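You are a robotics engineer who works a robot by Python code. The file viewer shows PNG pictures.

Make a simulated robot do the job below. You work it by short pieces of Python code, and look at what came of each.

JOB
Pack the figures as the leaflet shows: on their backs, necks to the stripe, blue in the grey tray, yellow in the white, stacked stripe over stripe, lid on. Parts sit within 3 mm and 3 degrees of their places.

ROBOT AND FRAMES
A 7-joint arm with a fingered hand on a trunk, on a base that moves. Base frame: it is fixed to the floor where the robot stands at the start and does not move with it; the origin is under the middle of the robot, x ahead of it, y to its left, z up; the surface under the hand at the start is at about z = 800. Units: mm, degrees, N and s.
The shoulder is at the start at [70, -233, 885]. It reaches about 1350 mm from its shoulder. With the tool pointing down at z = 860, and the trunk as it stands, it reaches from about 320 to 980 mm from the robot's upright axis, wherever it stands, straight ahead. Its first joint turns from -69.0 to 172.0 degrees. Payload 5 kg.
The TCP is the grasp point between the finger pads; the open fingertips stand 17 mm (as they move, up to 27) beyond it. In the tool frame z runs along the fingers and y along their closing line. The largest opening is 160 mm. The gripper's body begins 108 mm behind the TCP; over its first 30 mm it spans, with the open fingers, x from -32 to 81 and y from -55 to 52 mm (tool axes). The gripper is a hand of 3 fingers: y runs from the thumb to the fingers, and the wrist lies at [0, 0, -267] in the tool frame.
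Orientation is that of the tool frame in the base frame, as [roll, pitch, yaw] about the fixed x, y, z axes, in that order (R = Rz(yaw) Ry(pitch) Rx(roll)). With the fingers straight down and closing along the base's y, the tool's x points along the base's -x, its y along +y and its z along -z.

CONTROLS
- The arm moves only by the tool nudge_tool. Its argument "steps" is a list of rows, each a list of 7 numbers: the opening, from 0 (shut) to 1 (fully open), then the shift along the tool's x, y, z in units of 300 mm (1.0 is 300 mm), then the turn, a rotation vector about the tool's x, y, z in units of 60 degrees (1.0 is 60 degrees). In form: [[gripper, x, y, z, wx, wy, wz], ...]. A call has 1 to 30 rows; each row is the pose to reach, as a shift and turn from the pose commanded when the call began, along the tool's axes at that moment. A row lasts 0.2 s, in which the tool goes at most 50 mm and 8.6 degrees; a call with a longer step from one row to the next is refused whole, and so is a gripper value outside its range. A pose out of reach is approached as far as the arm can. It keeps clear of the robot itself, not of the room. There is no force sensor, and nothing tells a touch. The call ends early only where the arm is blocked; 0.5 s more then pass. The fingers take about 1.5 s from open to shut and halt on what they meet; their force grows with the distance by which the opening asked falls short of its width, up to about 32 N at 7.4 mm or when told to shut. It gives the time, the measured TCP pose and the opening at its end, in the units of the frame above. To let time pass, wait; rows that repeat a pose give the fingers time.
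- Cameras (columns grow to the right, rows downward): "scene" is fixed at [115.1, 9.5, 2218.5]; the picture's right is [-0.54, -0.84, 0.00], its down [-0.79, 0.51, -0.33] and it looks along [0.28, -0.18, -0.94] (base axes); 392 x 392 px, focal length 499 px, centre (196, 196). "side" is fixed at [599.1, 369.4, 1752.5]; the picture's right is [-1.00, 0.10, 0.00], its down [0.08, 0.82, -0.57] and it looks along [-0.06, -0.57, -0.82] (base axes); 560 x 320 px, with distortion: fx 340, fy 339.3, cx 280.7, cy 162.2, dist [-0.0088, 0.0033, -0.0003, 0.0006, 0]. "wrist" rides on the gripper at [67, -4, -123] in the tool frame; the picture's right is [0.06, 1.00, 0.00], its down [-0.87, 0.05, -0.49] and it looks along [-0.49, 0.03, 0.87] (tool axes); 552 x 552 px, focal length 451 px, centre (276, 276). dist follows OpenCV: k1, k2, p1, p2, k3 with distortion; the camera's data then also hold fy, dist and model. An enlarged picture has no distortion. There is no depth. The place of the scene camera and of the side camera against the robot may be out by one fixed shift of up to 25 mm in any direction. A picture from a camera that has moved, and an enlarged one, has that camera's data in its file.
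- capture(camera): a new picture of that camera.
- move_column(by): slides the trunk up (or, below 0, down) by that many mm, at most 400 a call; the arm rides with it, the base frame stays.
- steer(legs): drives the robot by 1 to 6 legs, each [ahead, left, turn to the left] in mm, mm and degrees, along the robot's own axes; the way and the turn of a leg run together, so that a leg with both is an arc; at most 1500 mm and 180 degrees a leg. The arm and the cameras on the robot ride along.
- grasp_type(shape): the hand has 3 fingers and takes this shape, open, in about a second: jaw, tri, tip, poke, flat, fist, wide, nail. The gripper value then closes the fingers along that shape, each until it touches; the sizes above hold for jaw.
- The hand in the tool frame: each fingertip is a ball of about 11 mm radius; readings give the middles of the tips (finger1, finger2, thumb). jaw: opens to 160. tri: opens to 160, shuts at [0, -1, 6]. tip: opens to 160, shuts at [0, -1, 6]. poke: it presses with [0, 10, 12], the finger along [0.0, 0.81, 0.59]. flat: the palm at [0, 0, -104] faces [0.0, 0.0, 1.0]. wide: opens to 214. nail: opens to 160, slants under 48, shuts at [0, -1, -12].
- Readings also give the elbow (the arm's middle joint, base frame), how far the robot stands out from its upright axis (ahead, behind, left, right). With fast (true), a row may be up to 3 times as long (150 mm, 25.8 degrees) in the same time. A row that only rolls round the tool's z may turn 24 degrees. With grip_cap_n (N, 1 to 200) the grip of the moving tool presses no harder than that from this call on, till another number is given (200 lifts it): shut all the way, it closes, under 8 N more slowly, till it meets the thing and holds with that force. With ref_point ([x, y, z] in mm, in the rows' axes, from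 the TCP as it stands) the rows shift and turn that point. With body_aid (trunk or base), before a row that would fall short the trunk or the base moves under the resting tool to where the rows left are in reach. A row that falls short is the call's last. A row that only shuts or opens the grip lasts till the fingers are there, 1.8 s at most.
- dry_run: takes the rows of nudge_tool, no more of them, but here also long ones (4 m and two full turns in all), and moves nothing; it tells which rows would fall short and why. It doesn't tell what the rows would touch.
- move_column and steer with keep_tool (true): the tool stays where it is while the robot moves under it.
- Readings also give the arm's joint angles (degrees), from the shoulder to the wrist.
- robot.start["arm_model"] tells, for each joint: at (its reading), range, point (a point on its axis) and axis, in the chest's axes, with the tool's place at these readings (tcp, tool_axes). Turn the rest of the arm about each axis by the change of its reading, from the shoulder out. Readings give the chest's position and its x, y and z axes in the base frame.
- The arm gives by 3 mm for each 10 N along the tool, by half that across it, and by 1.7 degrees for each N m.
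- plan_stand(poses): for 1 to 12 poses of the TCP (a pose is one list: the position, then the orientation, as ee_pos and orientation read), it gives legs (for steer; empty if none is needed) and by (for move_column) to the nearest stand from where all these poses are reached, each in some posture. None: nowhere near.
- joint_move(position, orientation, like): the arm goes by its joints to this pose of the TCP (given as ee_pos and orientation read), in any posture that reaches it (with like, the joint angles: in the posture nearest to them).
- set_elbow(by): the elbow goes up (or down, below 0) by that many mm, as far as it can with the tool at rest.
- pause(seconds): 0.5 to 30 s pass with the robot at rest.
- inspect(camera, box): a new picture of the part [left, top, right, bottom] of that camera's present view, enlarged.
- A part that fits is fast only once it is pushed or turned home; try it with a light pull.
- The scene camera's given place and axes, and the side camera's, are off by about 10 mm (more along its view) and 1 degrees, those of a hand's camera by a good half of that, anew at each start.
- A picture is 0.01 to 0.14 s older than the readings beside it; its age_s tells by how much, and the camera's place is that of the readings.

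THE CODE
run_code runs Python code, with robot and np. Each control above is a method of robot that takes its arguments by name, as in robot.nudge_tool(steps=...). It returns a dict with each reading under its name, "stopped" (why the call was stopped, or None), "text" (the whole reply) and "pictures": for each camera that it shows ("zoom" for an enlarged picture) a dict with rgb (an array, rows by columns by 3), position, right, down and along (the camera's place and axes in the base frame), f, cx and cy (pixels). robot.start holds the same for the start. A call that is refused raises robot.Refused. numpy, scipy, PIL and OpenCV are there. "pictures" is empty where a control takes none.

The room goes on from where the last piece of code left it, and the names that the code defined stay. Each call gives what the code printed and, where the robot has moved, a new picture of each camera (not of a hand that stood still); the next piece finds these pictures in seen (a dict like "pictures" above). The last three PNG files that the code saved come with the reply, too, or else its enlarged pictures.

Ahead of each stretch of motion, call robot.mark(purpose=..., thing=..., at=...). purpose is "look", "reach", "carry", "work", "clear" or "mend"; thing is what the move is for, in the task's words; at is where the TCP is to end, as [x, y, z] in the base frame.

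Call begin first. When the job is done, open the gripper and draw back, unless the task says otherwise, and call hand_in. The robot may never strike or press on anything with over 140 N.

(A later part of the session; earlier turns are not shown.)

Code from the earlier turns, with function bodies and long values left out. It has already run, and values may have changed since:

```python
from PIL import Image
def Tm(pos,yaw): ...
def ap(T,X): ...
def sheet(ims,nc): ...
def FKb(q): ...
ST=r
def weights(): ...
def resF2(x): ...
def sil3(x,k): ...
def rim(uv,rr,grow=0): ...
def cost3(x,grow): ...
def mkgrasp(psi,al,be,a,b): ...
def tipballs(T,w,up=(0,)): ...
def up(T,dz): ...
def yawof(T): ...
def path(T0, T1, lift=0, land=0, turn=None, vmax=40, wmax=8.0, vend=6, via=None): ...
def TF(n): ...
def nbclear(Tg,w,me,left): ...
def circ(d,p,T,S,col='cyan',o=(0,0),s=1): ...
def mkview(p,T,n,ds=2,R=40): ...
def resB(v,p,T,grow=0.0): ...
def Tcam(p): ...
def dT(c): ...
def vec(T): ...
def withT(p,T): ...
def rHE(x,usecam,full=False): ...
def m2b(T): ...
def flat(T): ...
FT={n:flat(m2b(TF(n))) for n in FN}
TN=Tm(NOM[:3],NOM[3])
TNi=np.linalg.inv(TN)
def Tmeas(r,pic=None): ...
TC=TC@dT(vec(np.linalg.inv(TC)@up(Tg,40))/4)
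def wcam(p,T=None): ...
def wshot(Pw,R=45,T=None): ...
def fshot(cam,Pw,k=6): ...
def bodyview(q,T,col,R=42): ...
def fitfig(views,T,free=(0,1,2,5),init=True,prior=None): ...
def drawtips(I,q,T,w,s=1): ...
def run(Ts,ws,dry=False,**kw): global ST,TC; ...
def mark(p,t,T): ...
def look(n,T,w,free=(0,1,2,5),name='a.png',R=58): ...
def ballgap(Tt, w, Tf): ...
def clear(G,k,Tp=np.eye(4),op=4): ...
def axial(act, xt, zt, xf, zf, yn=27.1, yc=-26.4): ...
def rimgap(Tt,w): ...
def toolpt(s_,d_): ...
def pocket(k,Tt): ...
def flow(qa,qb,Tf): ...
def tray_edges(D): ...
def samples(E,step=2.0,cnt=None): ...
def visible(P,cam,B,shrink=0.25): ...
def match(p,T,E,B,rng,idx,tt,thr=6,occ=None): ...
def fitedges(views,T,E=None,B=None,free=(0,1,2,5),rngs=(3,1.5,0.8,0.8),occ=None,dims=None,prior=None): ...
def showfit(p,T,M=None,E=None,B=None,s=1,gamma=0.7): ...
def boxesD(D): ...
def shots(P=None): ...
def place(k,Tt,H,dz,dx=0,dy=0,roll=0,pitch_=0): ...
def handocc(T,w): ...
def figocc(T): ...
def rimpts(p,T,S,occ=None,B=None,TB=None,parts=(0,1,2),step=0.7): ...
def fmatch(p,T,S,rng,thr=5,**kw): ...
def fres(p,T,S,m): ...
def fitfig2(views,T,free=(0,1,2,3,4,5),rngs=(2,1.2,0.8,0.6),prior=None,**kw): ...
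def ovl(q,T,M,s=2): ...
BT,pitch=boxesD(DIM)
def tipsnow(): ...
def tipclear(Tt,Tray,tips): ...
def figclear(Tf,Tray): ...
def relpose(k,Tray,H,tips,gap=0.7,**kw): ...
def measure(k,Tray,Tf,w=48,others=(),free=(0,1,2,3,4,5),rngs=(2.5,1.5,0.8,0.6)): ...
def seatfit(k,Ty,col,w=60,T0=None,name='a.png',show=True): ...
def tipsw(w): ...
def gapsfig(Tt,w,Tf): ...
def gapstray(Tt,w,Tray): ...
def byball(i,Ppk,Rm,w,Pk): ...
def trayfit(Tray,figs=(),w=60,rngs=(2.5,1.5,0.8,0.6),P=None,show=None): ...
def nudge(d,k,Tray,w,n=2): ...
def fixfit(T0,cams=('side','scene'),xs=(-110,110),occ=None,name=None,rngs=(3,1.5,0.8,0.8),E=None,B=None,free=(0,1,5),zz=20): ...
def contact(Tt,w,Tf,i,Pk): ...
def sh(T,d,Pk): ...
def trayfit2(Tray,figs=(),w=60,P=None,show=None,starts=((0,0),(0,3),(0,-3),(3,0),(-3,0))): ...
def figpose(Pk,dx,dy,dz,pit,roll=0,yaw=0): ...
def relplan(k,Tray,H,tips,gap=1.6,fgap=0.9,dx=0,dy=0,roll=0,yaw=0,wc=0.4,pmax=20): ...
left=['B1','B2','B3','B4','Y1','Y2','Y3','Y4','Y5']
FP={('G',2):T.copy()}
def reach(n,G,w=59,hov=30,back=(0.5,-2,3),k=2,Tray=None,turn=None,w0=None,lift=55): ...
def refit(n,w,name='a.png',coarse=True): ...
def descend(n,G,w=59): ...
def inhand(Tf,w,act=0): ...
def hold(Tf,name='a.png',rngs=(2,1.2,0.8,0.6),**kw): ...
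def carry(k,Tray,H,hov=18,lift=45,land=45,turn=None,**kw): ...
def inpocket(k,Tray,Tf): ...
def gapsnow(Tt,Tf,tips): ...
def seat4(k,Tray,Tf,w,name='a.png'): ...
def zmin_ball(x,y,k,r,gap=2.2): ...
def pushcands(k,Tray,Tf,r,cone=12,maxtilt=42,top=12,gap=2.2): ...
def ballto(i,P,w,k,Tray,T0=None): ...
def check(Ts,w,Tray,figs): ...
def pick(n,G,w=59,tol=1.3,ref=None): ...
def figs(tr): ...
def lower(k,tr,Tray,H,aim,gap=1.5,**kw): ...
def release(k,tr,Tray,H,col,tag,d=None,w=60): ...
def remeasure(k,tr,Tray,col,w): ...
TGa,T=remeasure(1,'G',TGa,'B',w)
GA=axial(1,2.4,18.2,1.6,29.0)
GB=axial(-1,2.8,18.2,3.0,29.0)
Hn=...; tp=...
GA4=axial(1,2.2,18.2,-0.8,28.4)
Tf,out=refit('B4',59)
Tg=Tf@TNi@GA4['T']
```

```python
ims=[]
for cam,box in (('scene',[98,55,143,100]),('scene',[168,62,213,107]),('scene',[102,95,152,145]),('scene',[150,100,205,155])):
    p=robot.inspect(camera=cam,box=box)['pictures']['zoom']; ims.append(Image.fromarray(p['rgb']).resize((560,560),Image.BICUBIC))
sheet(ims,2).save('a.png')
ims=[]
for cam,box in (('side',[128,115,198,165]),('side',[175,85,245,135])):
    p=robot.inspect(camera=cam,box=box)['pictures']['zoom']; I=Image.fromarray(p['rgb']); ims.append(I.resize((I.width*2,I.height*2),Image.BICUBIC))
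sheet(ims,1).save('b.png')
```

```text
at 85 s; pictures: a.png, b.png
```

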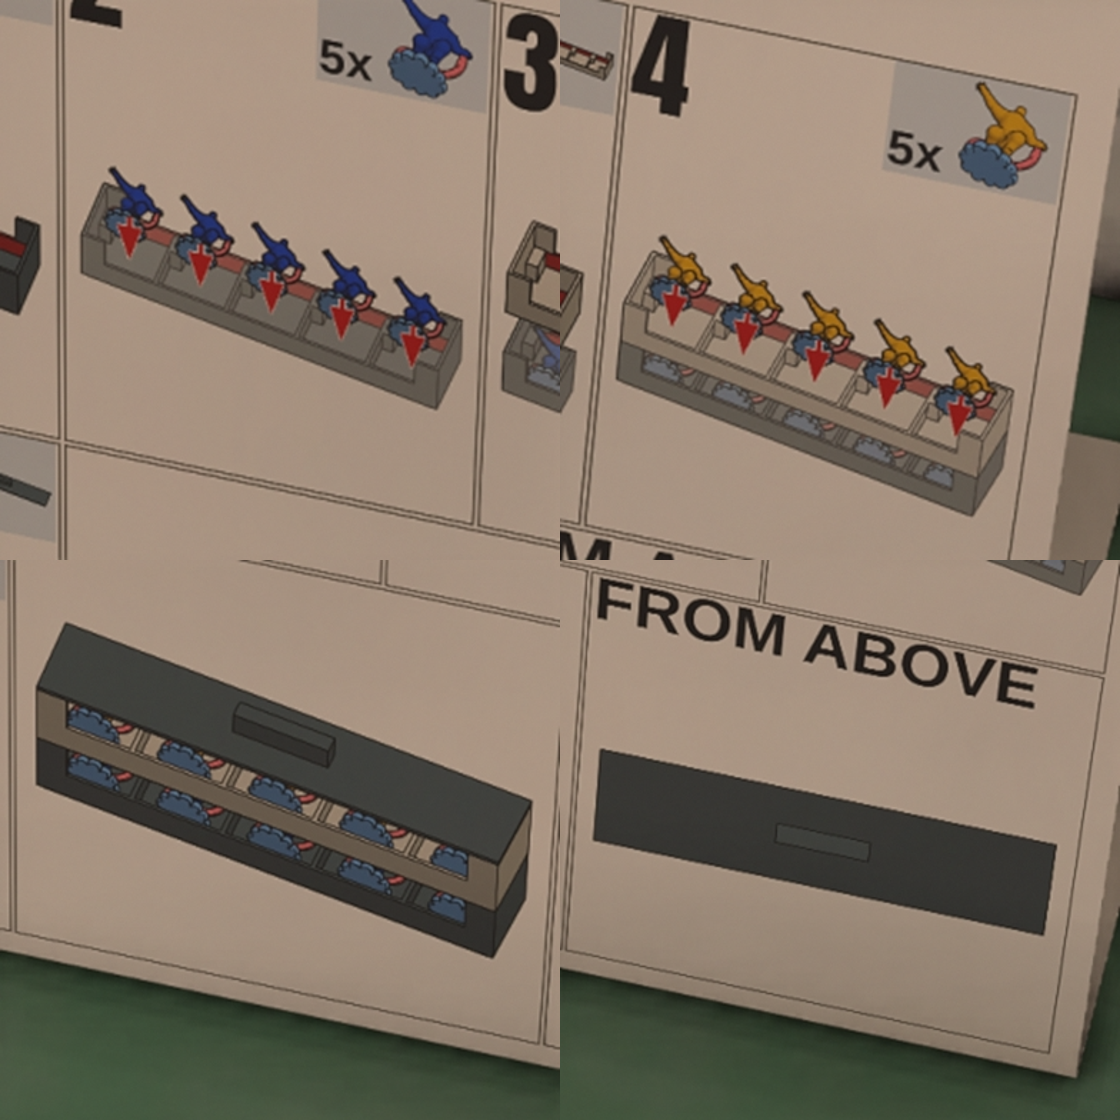

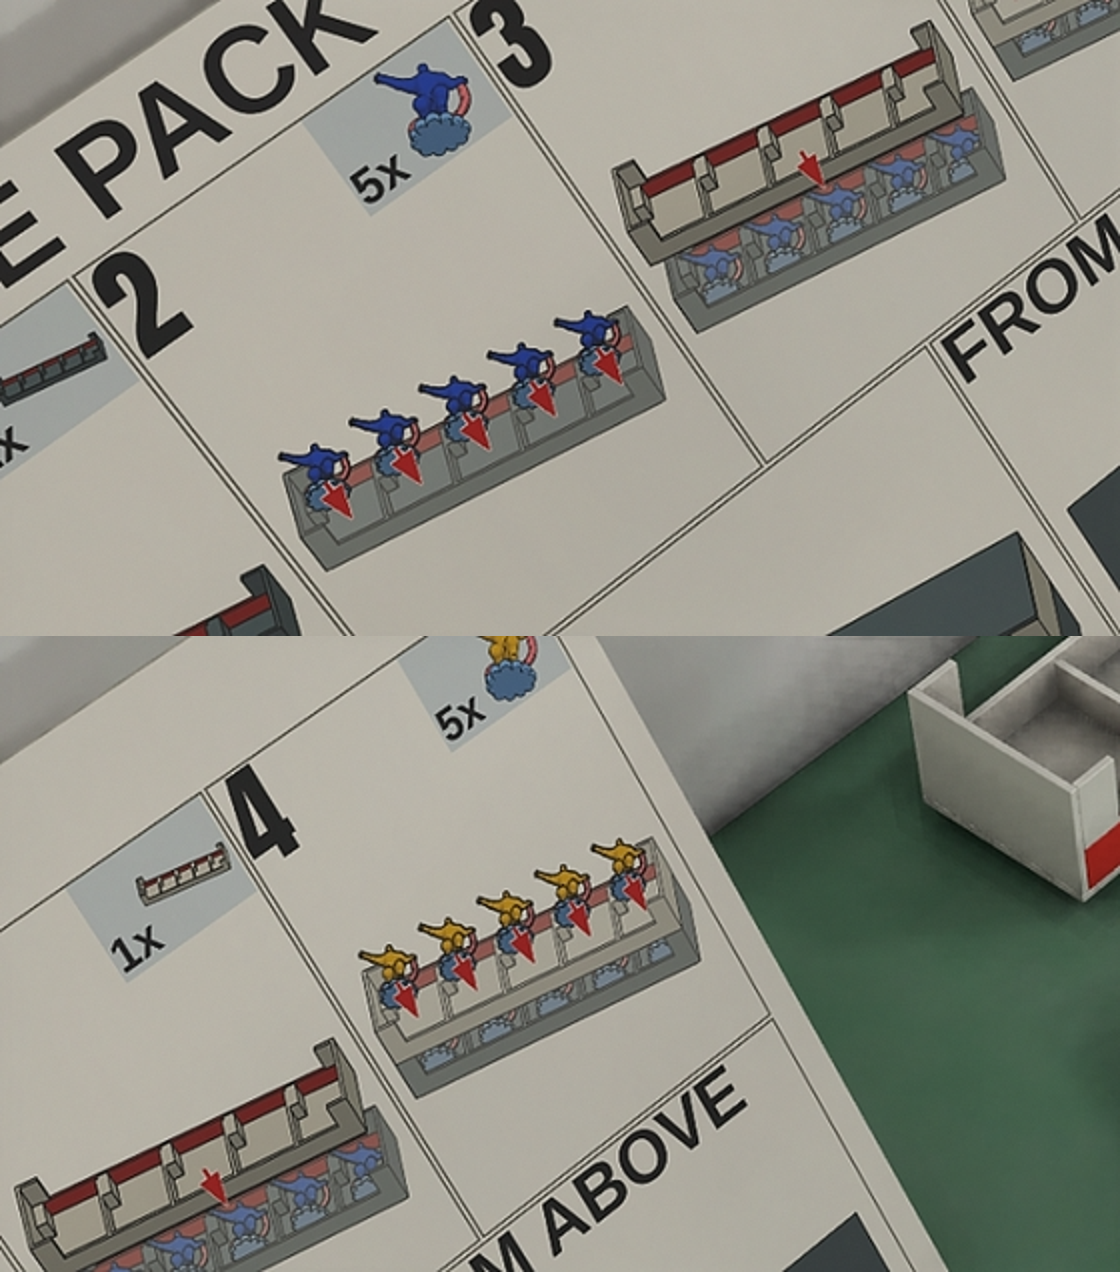

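```python
FT['B4']=FT['B4']@Tm([0.3,0.2,0.4],0)
Tf=pick('B4',GA4)
```

```text
t 86.3 pos [316.9, -507.4, 829.3] err [ 1.6 -0.7 -0.7] [ 0.29  0.21 -0.04] w 59.7 tips [[15.6, 40.1, 6.9], [-15.2, 40.6, 6.8], [0.0, -41.5, 5.0]] q [100, 66, -116, 107, -68, 5, 45] stop None
  (0, 1, 2, 3, 4, 5) [ 0.43  0.2  -1.47 -0.93 -0.17  0.48] 0.145 436
  (0, 1, 5) [1.04 0.48 0.   0.   0.   0.1 ] 0.187 431
  (0, 1, 2, 5) [ 0.33  0.41 -1.62  0.    0.    0.04] 0.142 436
 tips in figure frame [[-1.9, -40.6, 30.4], [-31.1, -33.5, 30.4], [2.5, 41.4, 19.4]]
off by [[-0.4  1.6]
 [-0.4  1.6]
 [-0.4  1.6]]
at 86 s; pictures: scene, wrist, side, a.png
```

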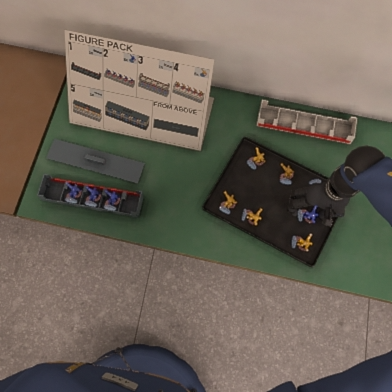

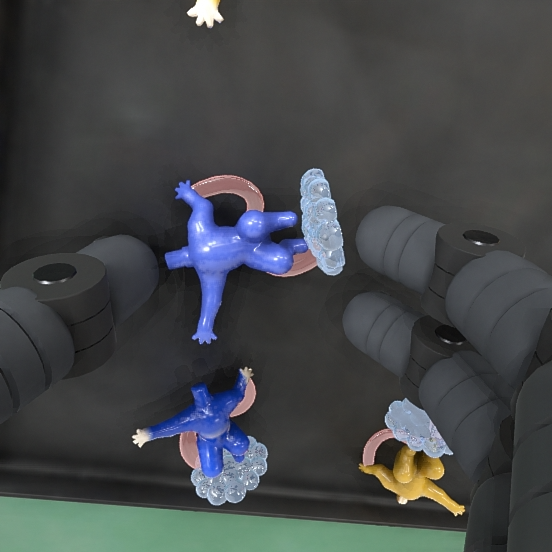

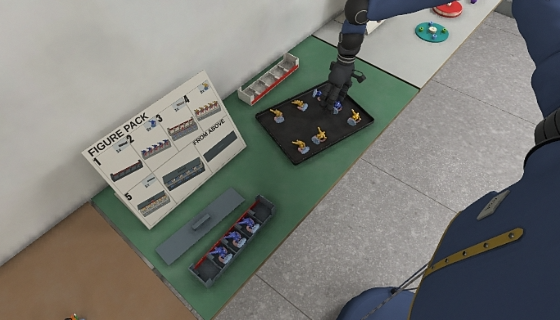

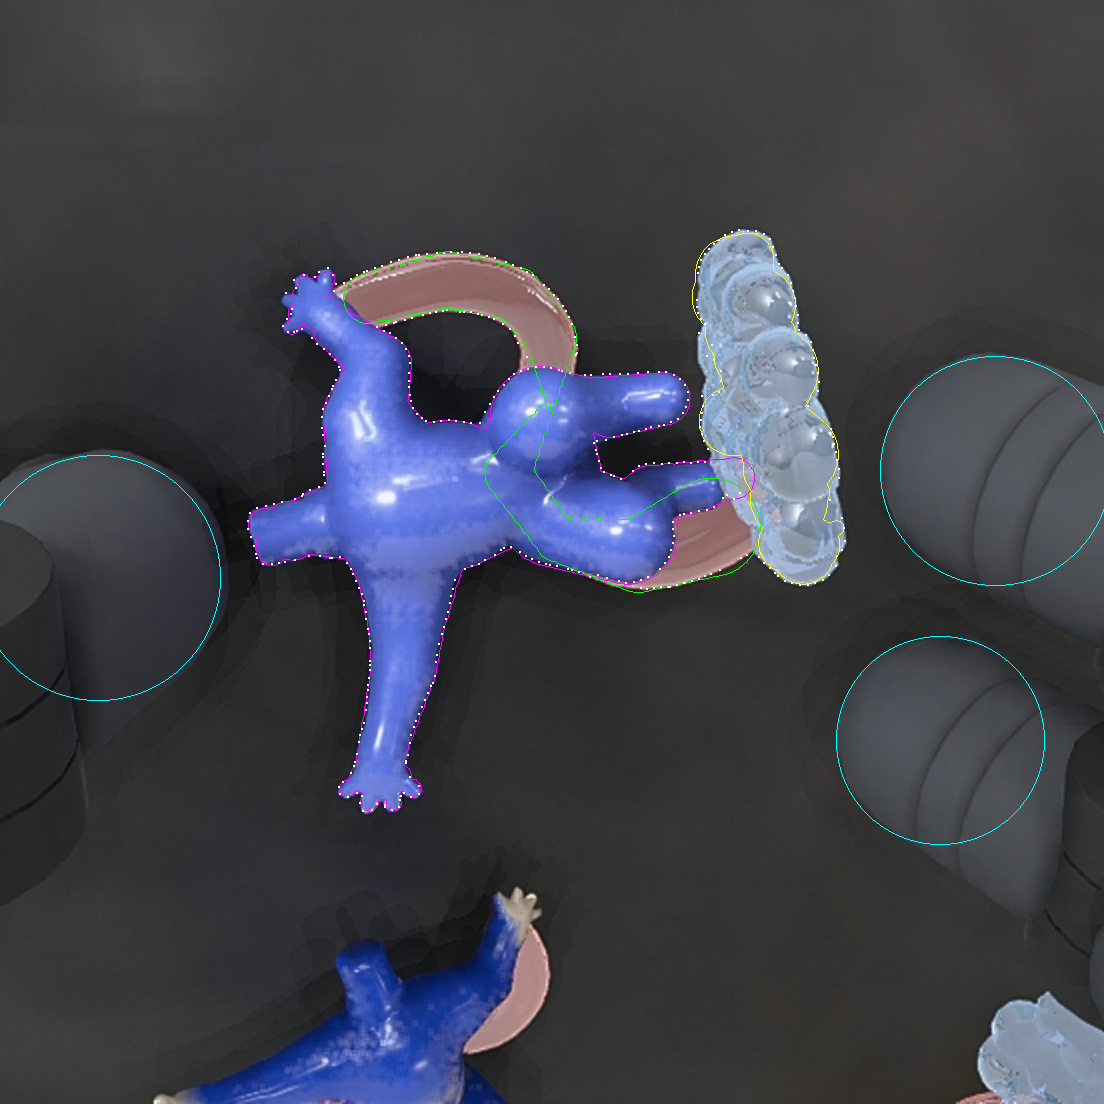

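```python
Tg=up(FT['B4']@TNi@GA4['T'],-0.2)
run([Tg],59)
Tf,out=refit('B4',59,coarse=False); FT['B4']=Tf; P=inhand(Tf,59); inhand(out[(0,1,2,3,4,5)],59)
if abs(P[2,2]-17.8)<1.2:
    run([TC.copy()]*2,45,grip_cap_n=2.5); Tf=hold(Tf@Tm([0,-1.2,0.2],0))
```

```text
t 86.8 pos [314.3, -505.9, 828.9] err [-0.4  0.9  0.7] [ 0.29  0.2  -0.  ] w 59.7 tips [[15.6, 40.1, 6.9], [-15.2, 40.6, 6.8], [0.0, -41.5, 5.0]] q [100, 66, -116, 107, -68, 5, 45] stop None
  (0, 1, 2, 3, 4, 5) [-0.18 -0.51  0.32 -0.93 -0.06  0.49] 0.136 431
  (0, 1, 5) [-0.34 -0.31  0.    0.    0.    0.01] 0.149 425
  (0, 1, 2, 5) [-0.22 -0.3   0.26  0.    0.    0.03] 0.149 435
 tips in figure frame [[-1.2, -39.9, 28.4], [-30.4, -32.9, 28.4], [3.1, 42.0, 17.3]]
 tips in figure frame [[-1.6, -40.1, 27.6], [-30.7, -32.8, 27.7], [3.4, 42.0, 17.9]]
t 87.8 pos [314.4, -505.9, 828.8] err [-0.3  0.9  0.6] [ 0.29  0.2  -0.  ] w 47.9 tips [[14.5, 35.8, 7.0], [-15.0, 33.7, 5.7], [0.3, -36.0, 5.3]] q [100, 66, -116, 107, -68, 5, 45] stop None
 held: change [-0.25  1.05  0.11 -0.89 -0.18  0.62] 0.145 412
 tips in figure frame [[-0.5, -36.6, 27.0], [-29.1, -27.2, 26.9], [2.7, 37.5, 18.4]]
at 88 s; pictures: scene, wrist, side, a.png
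```

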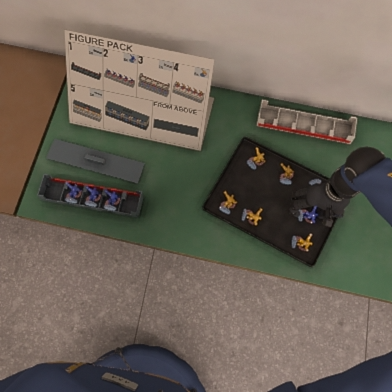

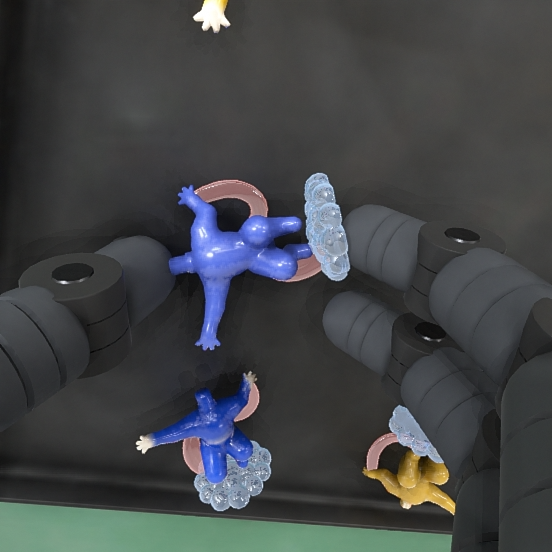

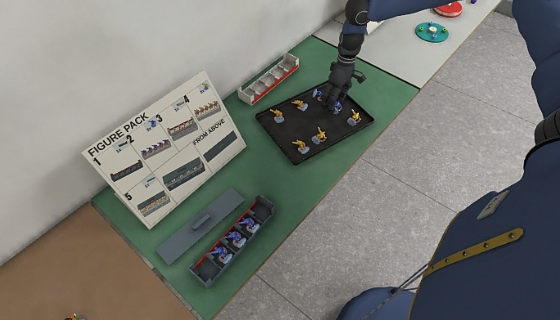

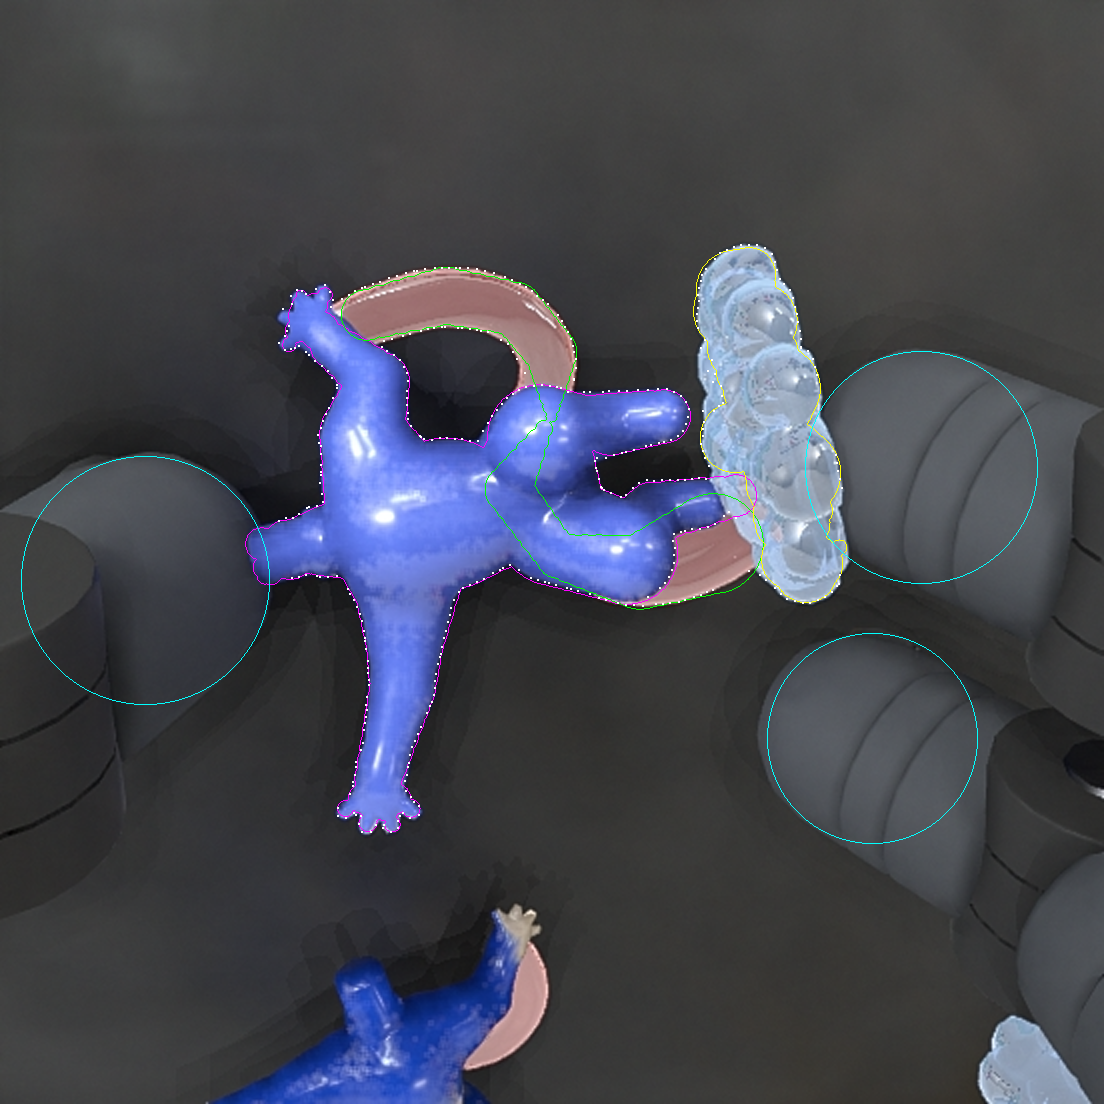

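```python
H=np.linalg.inv(TC)@Tf
aim=(-1.5,0,3.2)
b=relplan(4,TGa,H,tipsnow(),gap=1.5,dx=aim[0],dy=aim[1],yaw=aim[2]); print(np.round(b[:4],1))
mark('carry','blue figure',b[4])
TGpre=TGa.copy()
run(path(TC,up(b[4],28),lift=65,land=35,vmax=38,vend=4),45)
TGa=trayfit2(TGa,[TC@H]+figs('G'),ST['width'],show='b.png')
Tf=hold(TC@H); H=np.linalg.inv(TC)@Tf; print(' hover',inpocket(4,TGa,Tf))
```

```text
[11.8  7.   7.9  9.7]
t 92.7 pos [626.1, -79.5, 872.5] err [-1.8  2.6 -1.1] [-0.14  0.43 -0.09] w 48.2 tips [[14.9, 35.3, 5.6], [-15.0, 32.0, 5.2], [0.3, -36.0, 5.3]] q [101, 15, -110, 112, -68, 4, 20] stop None
 tray [-0.6   1.75  0.48  0.57  0.2  -0.14] 0.08 [1243, 1242, 944, 950, 1027]
 held: change [-0.21 -0.27  0.26 -0.73  0.52  0.09] 0.153 409
 tips in figure frame [[-0.3, -35.9, 26.3], [-28.6, -25.4, 25.8], [3.0, 37.7, 18.6]]
 hover [-1.5  -1.63 36.83  5.75  0.61  3.47]
at 93 s; pictures: scene, wrist, side, b.png, a.png
```

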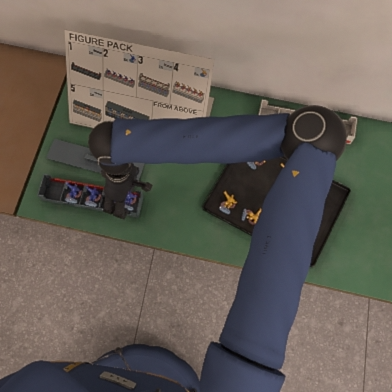

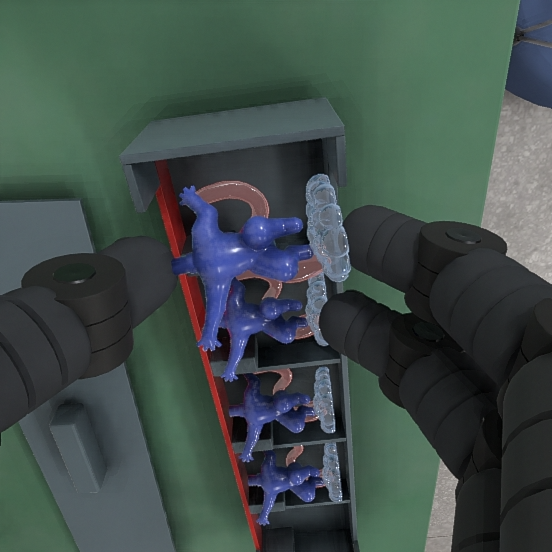

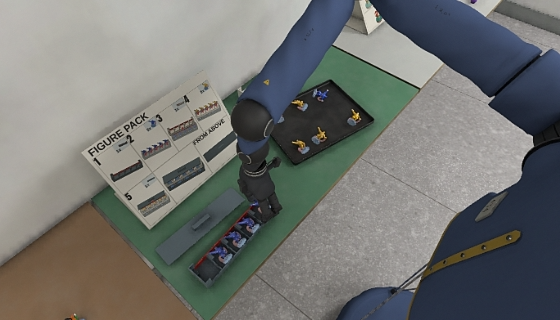

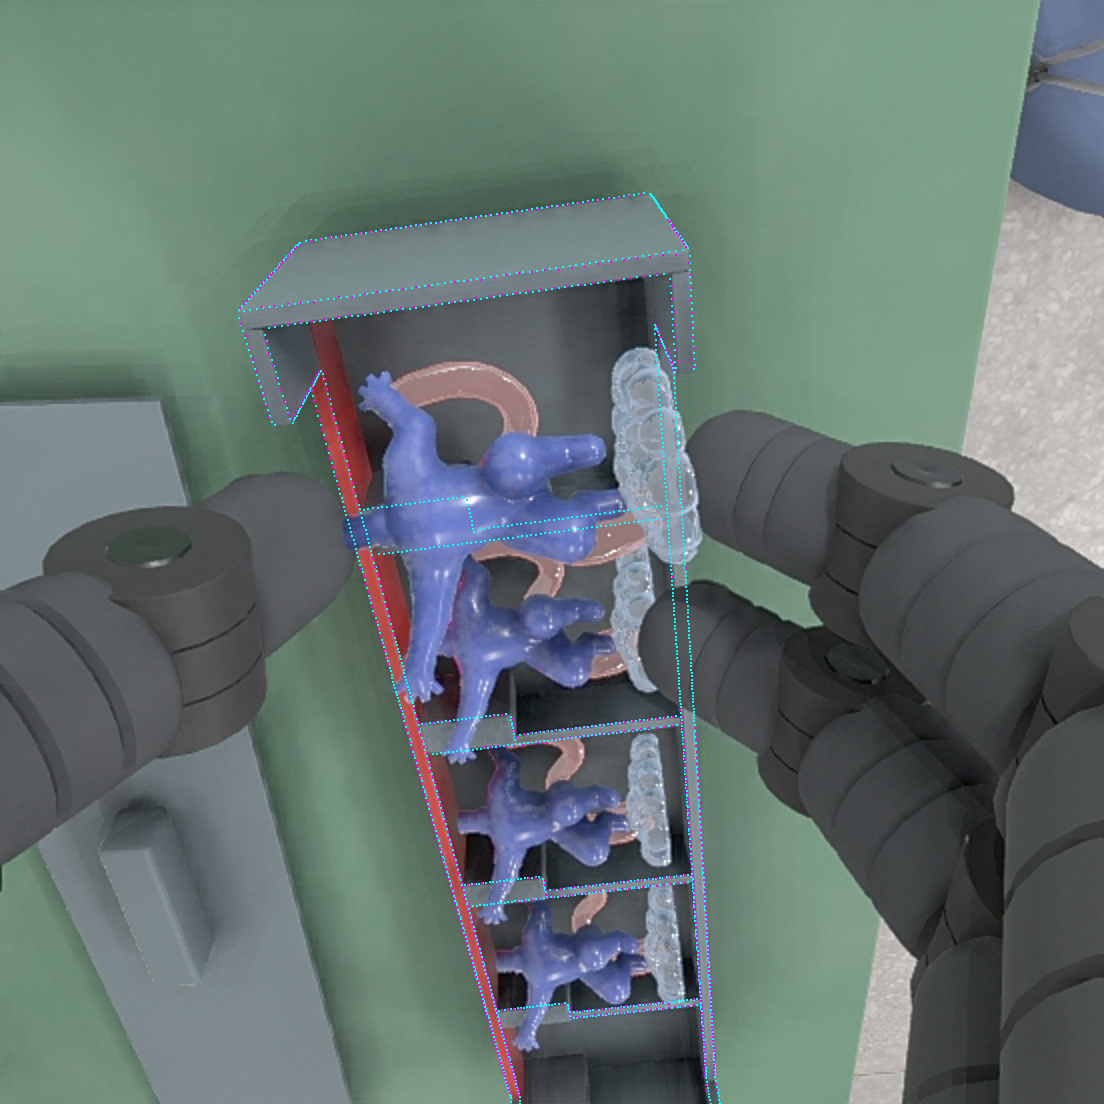

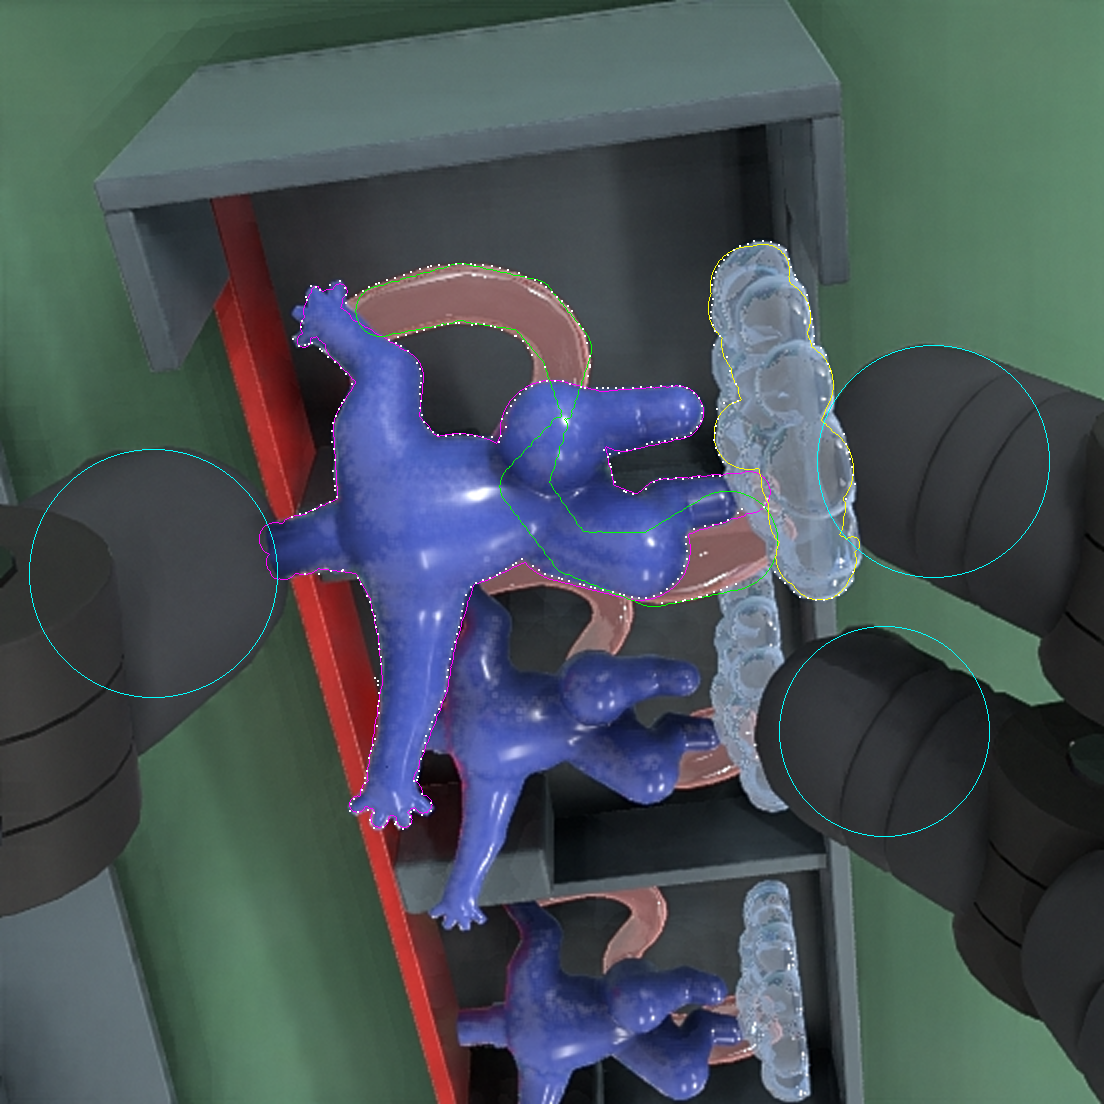

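```python
b=relplan(4,TGa,H,tipsnow(),gap=1.5,dx=-2.0,dy=0.3,yaw=3.2); print(np.round(b[:4],1),tipclear(b[4],TGa,tipsnow()),tipclear(up(b[4],8),TGa,tipsnow()),figclear(b[5],TGa),gapsnow(b[4],FP[('G',3)],tipsnow()))
run(path(TC,b[4],land=22,vmax=9,vend=4),45)
TGa=trayfit2(TGa,[TC@H]+figs('G'),ST['width'],starts=((0,0),))
Tf=hold(TC@H); H=np.linalg.inv(TC)@Tf
print(' at',inpocket(4,TGa,Tf),tipclear(TC,TGa,tipsnow()),figclear(Tf,TGa),ap(np.linalg.inv(pocket(4,TGa))@TC,tipsnow()).round(1))
```

```text
[11.5  7.   7.7  9.5] [1.8  1.95 1.62] [2.78 9.95 2.18] 3.336862673309818 [30.61  3.21 34.03]
t 93.9 pos [626.7, -80.1, 843.3] err [-2.9  2.5 -2. ] [ 0.05  0.21 -0.37] w 48.2 tips [[14.9, 35.3, 5.6], [-15.0, 32.0, 5.2], [0.3, -36.0, 5.3]] q [99, 15, -111, 112, -68, 0, 19] stop None
 tray [-0.37 -0.15 -0.1  -0.11 -0.21 -0.31] 0.07 [1058]
 held: change [-0.22 -0.08 -0.3  -0.58  0.06  0.15] 0.163 407
 tips in figure frame [[-0.2, -36.0, 26.3], [-28.4, -25.3, 25.8], [3.3, 37.8, 19.3]]
 at [-1.64  0.88  7.53  6.54  0.53  3.66] [1.22 1.69 1.51] 3.8702411815301097 [[ -0.8 -37.3  32.3]
 [-29.6 -28.5  33.2]
 [ -2.   36.8  33.7]]
at 94 s; pictures: scene, wrist, side, a.png
```

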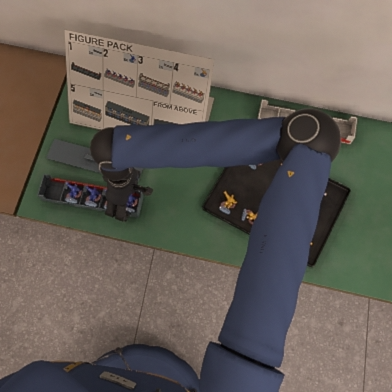

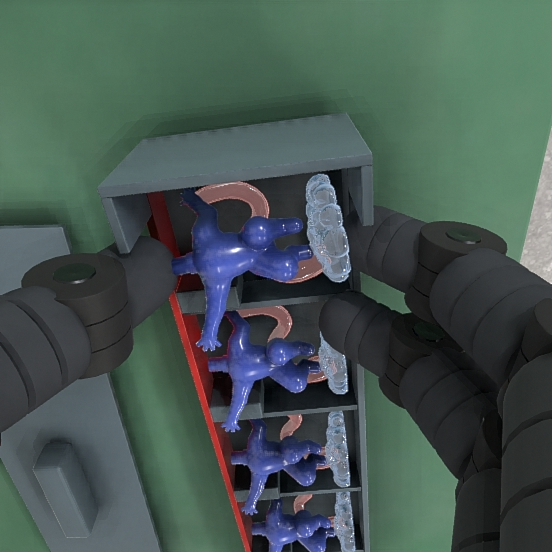

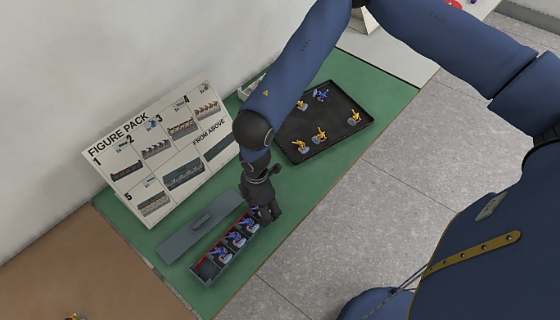

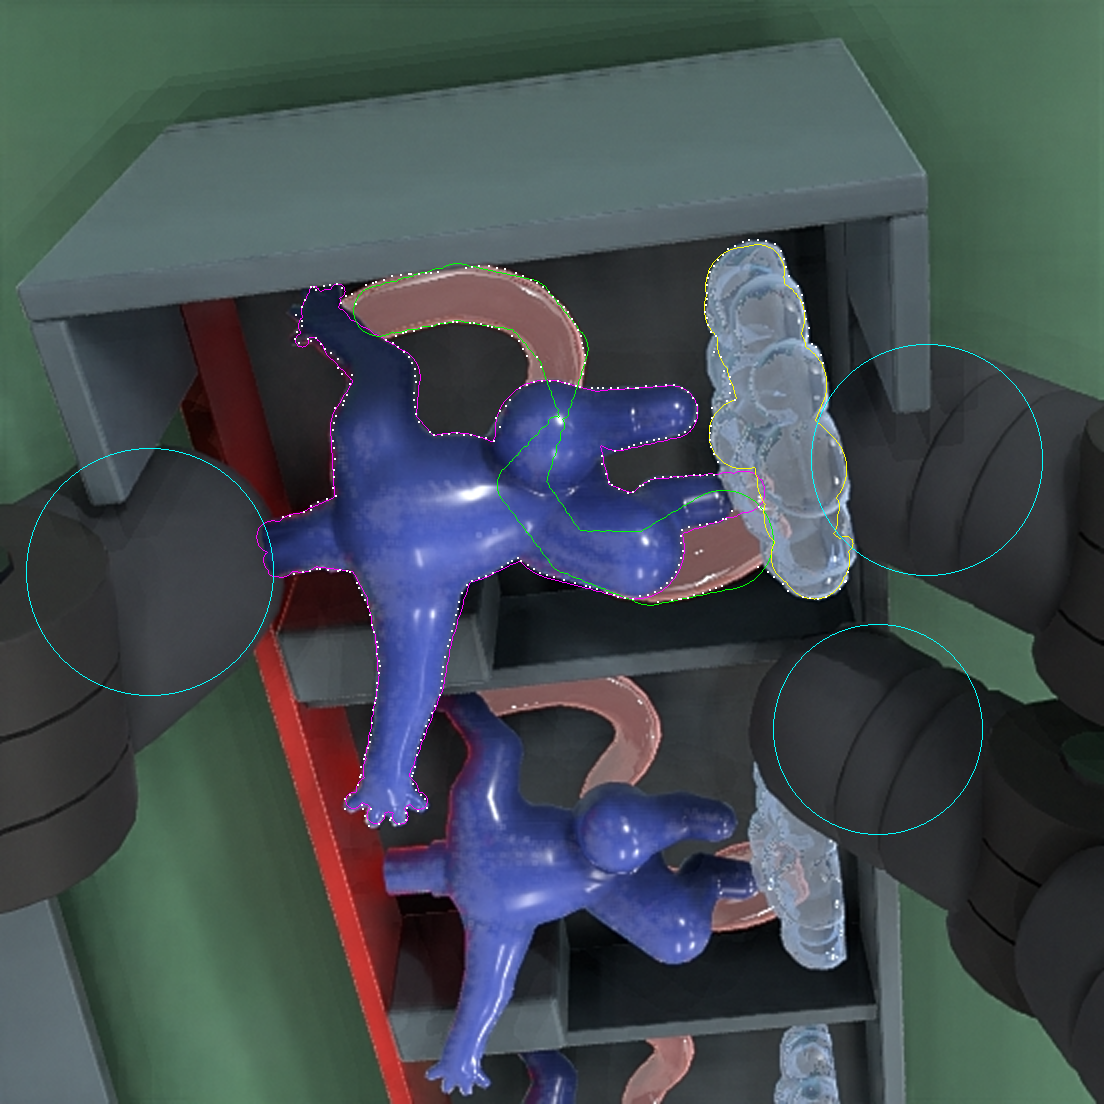

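```python
TGa,T=release(4,'G',TGa,H,'B','A4')
```

```text
release at [-1.64  0.88  7.53  6.54  0.53  3.66] [1.22 1.69 1.51]
t 95.2 pos [626.2, -79.2, 844.5] err [-3.4  3.4 -0.8] [-0.05  0.11 -0.47] w 59.3 tips [[14.2, 40.1, 5.5], [-14.2, 39.6, 6.4], [0.5, -42.2, 4.8]] q [99, 15, -111, 112, -68, 0, 19] stop None
 tray [ 0.14 -0.13 -0.1   0.13 -0.12 -1.11] 0.12 [806]
 pocket 4 (0, 1, 2, 3, 4, 5) [-5.04  0.31 -0.09 -0.96 -0.54  0.23] 0.15 386
 pocket 4 (0, 1, 2, 5) [-5.18  0.28 -0.31 -0.    0.   -0.28] 0.156 388
 pocket 4 (0, 1, 5) [-4.68  0.19  0.65  0.    0.   -0.12] 0.178 385
 base landed [-5.21  0.31 -0.23 -0.    0.   -0.22] centre [-5.13  0.3  -0.23 -0.    0.   -0.22]
at 95 s; pictures: scene, wrist, side, a.png
```

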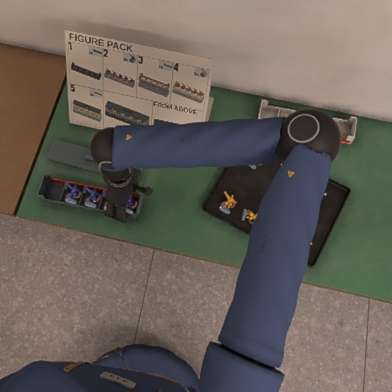

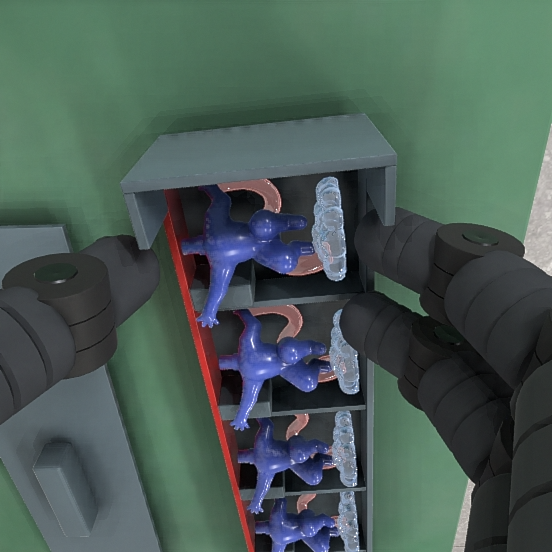

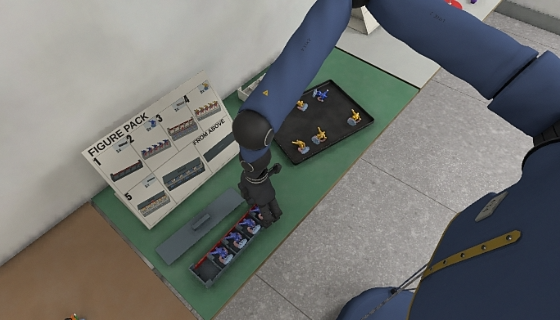

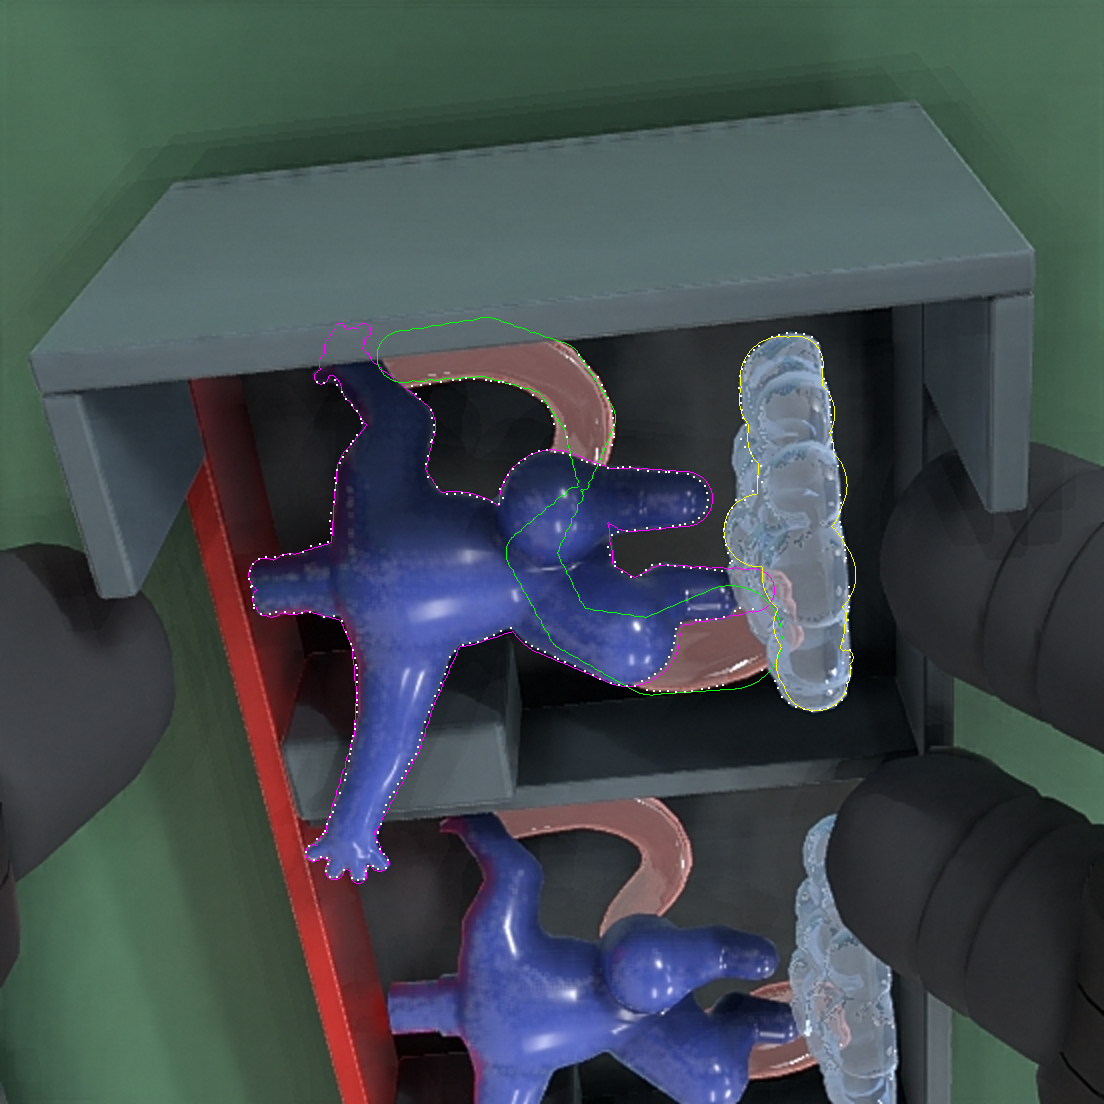

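```python
def trayfit3(Tray,k,figs_,w,show='b.png',dys=(-6,-3,0,3),yws=(-2,-1,0,1),dxs=(0,)):
    qf=wcam(robot.capture(camera='wrist')['pictures']['wrist']); q=wshot(ap(TC,[5,0,15]),70)
    occ=np.vstack([handocc(TC,w)]+[figocc(t) for t in figs_]); out=[]; Ck=Tm([(k-2)*pitch,0,0],0)
    for dx in dxs:
      for dy in dys:
        for yw in yws:
            Ty,x,e,M=fitedges([qf,q],Tray@Ck@Tm([dx,dy,0],yw)@np.linalg.inv(Ck),occ=occ,rngs=(2.2,1.3,0.8,0.6),free=(0,1,2,3,4,5),prior=[3,3,3,.3,.3,1]); out.append((sum(len(m[0]) for m in M),Ty,e,M))
    n,Ty,e,M=max(out,key=lambda r:r[0]); print(' tray',vec(np.linalg.inv(Tray)@Ty),round(e,2),sorted([o[0] for o in out])[::-1])
    if show: showfit(qf,Ty,M[0],s=2).save(show)
    return Ty
TGold=TGa.copy()
TGa=trayfit3(TGa,4,figs('G'),60)
for k in (4,3,2,1):
    T,D,q=seatfit(k,TGa,'B',w=60,T0=FP[('G',4)] if k==4 else None,show=(k==4)); FP[('G',k)],D=seat4(k,TGa,T,60); print(k,D)
print(tipclear(TC,TGa,tipsnow()),gapstray(TC,60,TGa),ap(np.linalg.inv(pocket(4,TGa))@TC,tipsnow()).round(1))
```

```text
tray [-0.25 -2.89 -0.14 -0.17  0.1  -0.02] 0.1 [1108, 1108, 1108, 1108, 1108, 995, 966, 827, 826, 824, 814, 746, 744, 645, 550, 545]
 pocket 4 (0, 1, 2, 3, 4, 5) [-4.79  3.15  0.27 -0.64 -0.71  0.17] 0.164 398
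 pocket 4 (0, 1, 2, 5) [-4.91  3.16  0.06  0.17 -0.1  -0.22] 0.151 399
 pocket 4 (0, 1, 5) [-4.89  3.16  0.1   0.17 -0.1  -0.21] 0.154 403
4 [-4.92  3.16  0.05 -0.   -0.   -0.13]
 pocket 3 (0, 1, 2, 3, 4, 5) [ 0.41 -0.28  0.34 -1.45  0.97  0.03] 0.166 361
 pocket 3 (0, 1, 2, 5) [ 0.06 -0.22 -0.14  0.   -0.   -0.92] 0.155 348
 pocket 3 (0, 1, 5) [ 0.81 -0.29  0.65 -0.   -0.   -0.77] 0.181 351
3 [ 0.14 -0.25 -0.02  0.   -0.   -0.95]
 pocket 2 (0, 1, 2, 3, 4, 5) [ 0.39  1.2   0.16 -1.37  0.57 -0.25] 0.169 331
 pocket 2 (0, 1, 2, 5) [-0.52  1.28 -0.57  0.   -0.   -1.34] 0.167 327
 pocket 2 (0, 1, 5) [ 1.29  1.16  0.65 -0.   -0.   -0.98] 0.194 324
2 [-0.59  1.31 -0.63 -0.   -0.   -1.35]
 pocket 1 (0, 1, 2, 3, 4, 5) [-0.66  0.8  -0.03 -1.06 -3.3  -0.34] 0.138 208
 pocket 1 (0, 1, 2, 5) [-2.35  0.91 -0.94  0.   -0.   -1.66] 0.184 209
 pocket 1 (0, 1, 5) [ 0.19  0.82  0.65  0.   -0.   -0.91] 0.241 198
1 [-2.61  0.9  -1.02  0.   -0.   -1.76]
[1.26 1.89 7.37] [1.2  1.89 6.84] [[ -0.7 -36.8  32.4]
 [-30.2 -31.3  33.4]
 [ -1.6  48.1  34. ]]
at 95 s; pictures: b.png, a.png
```

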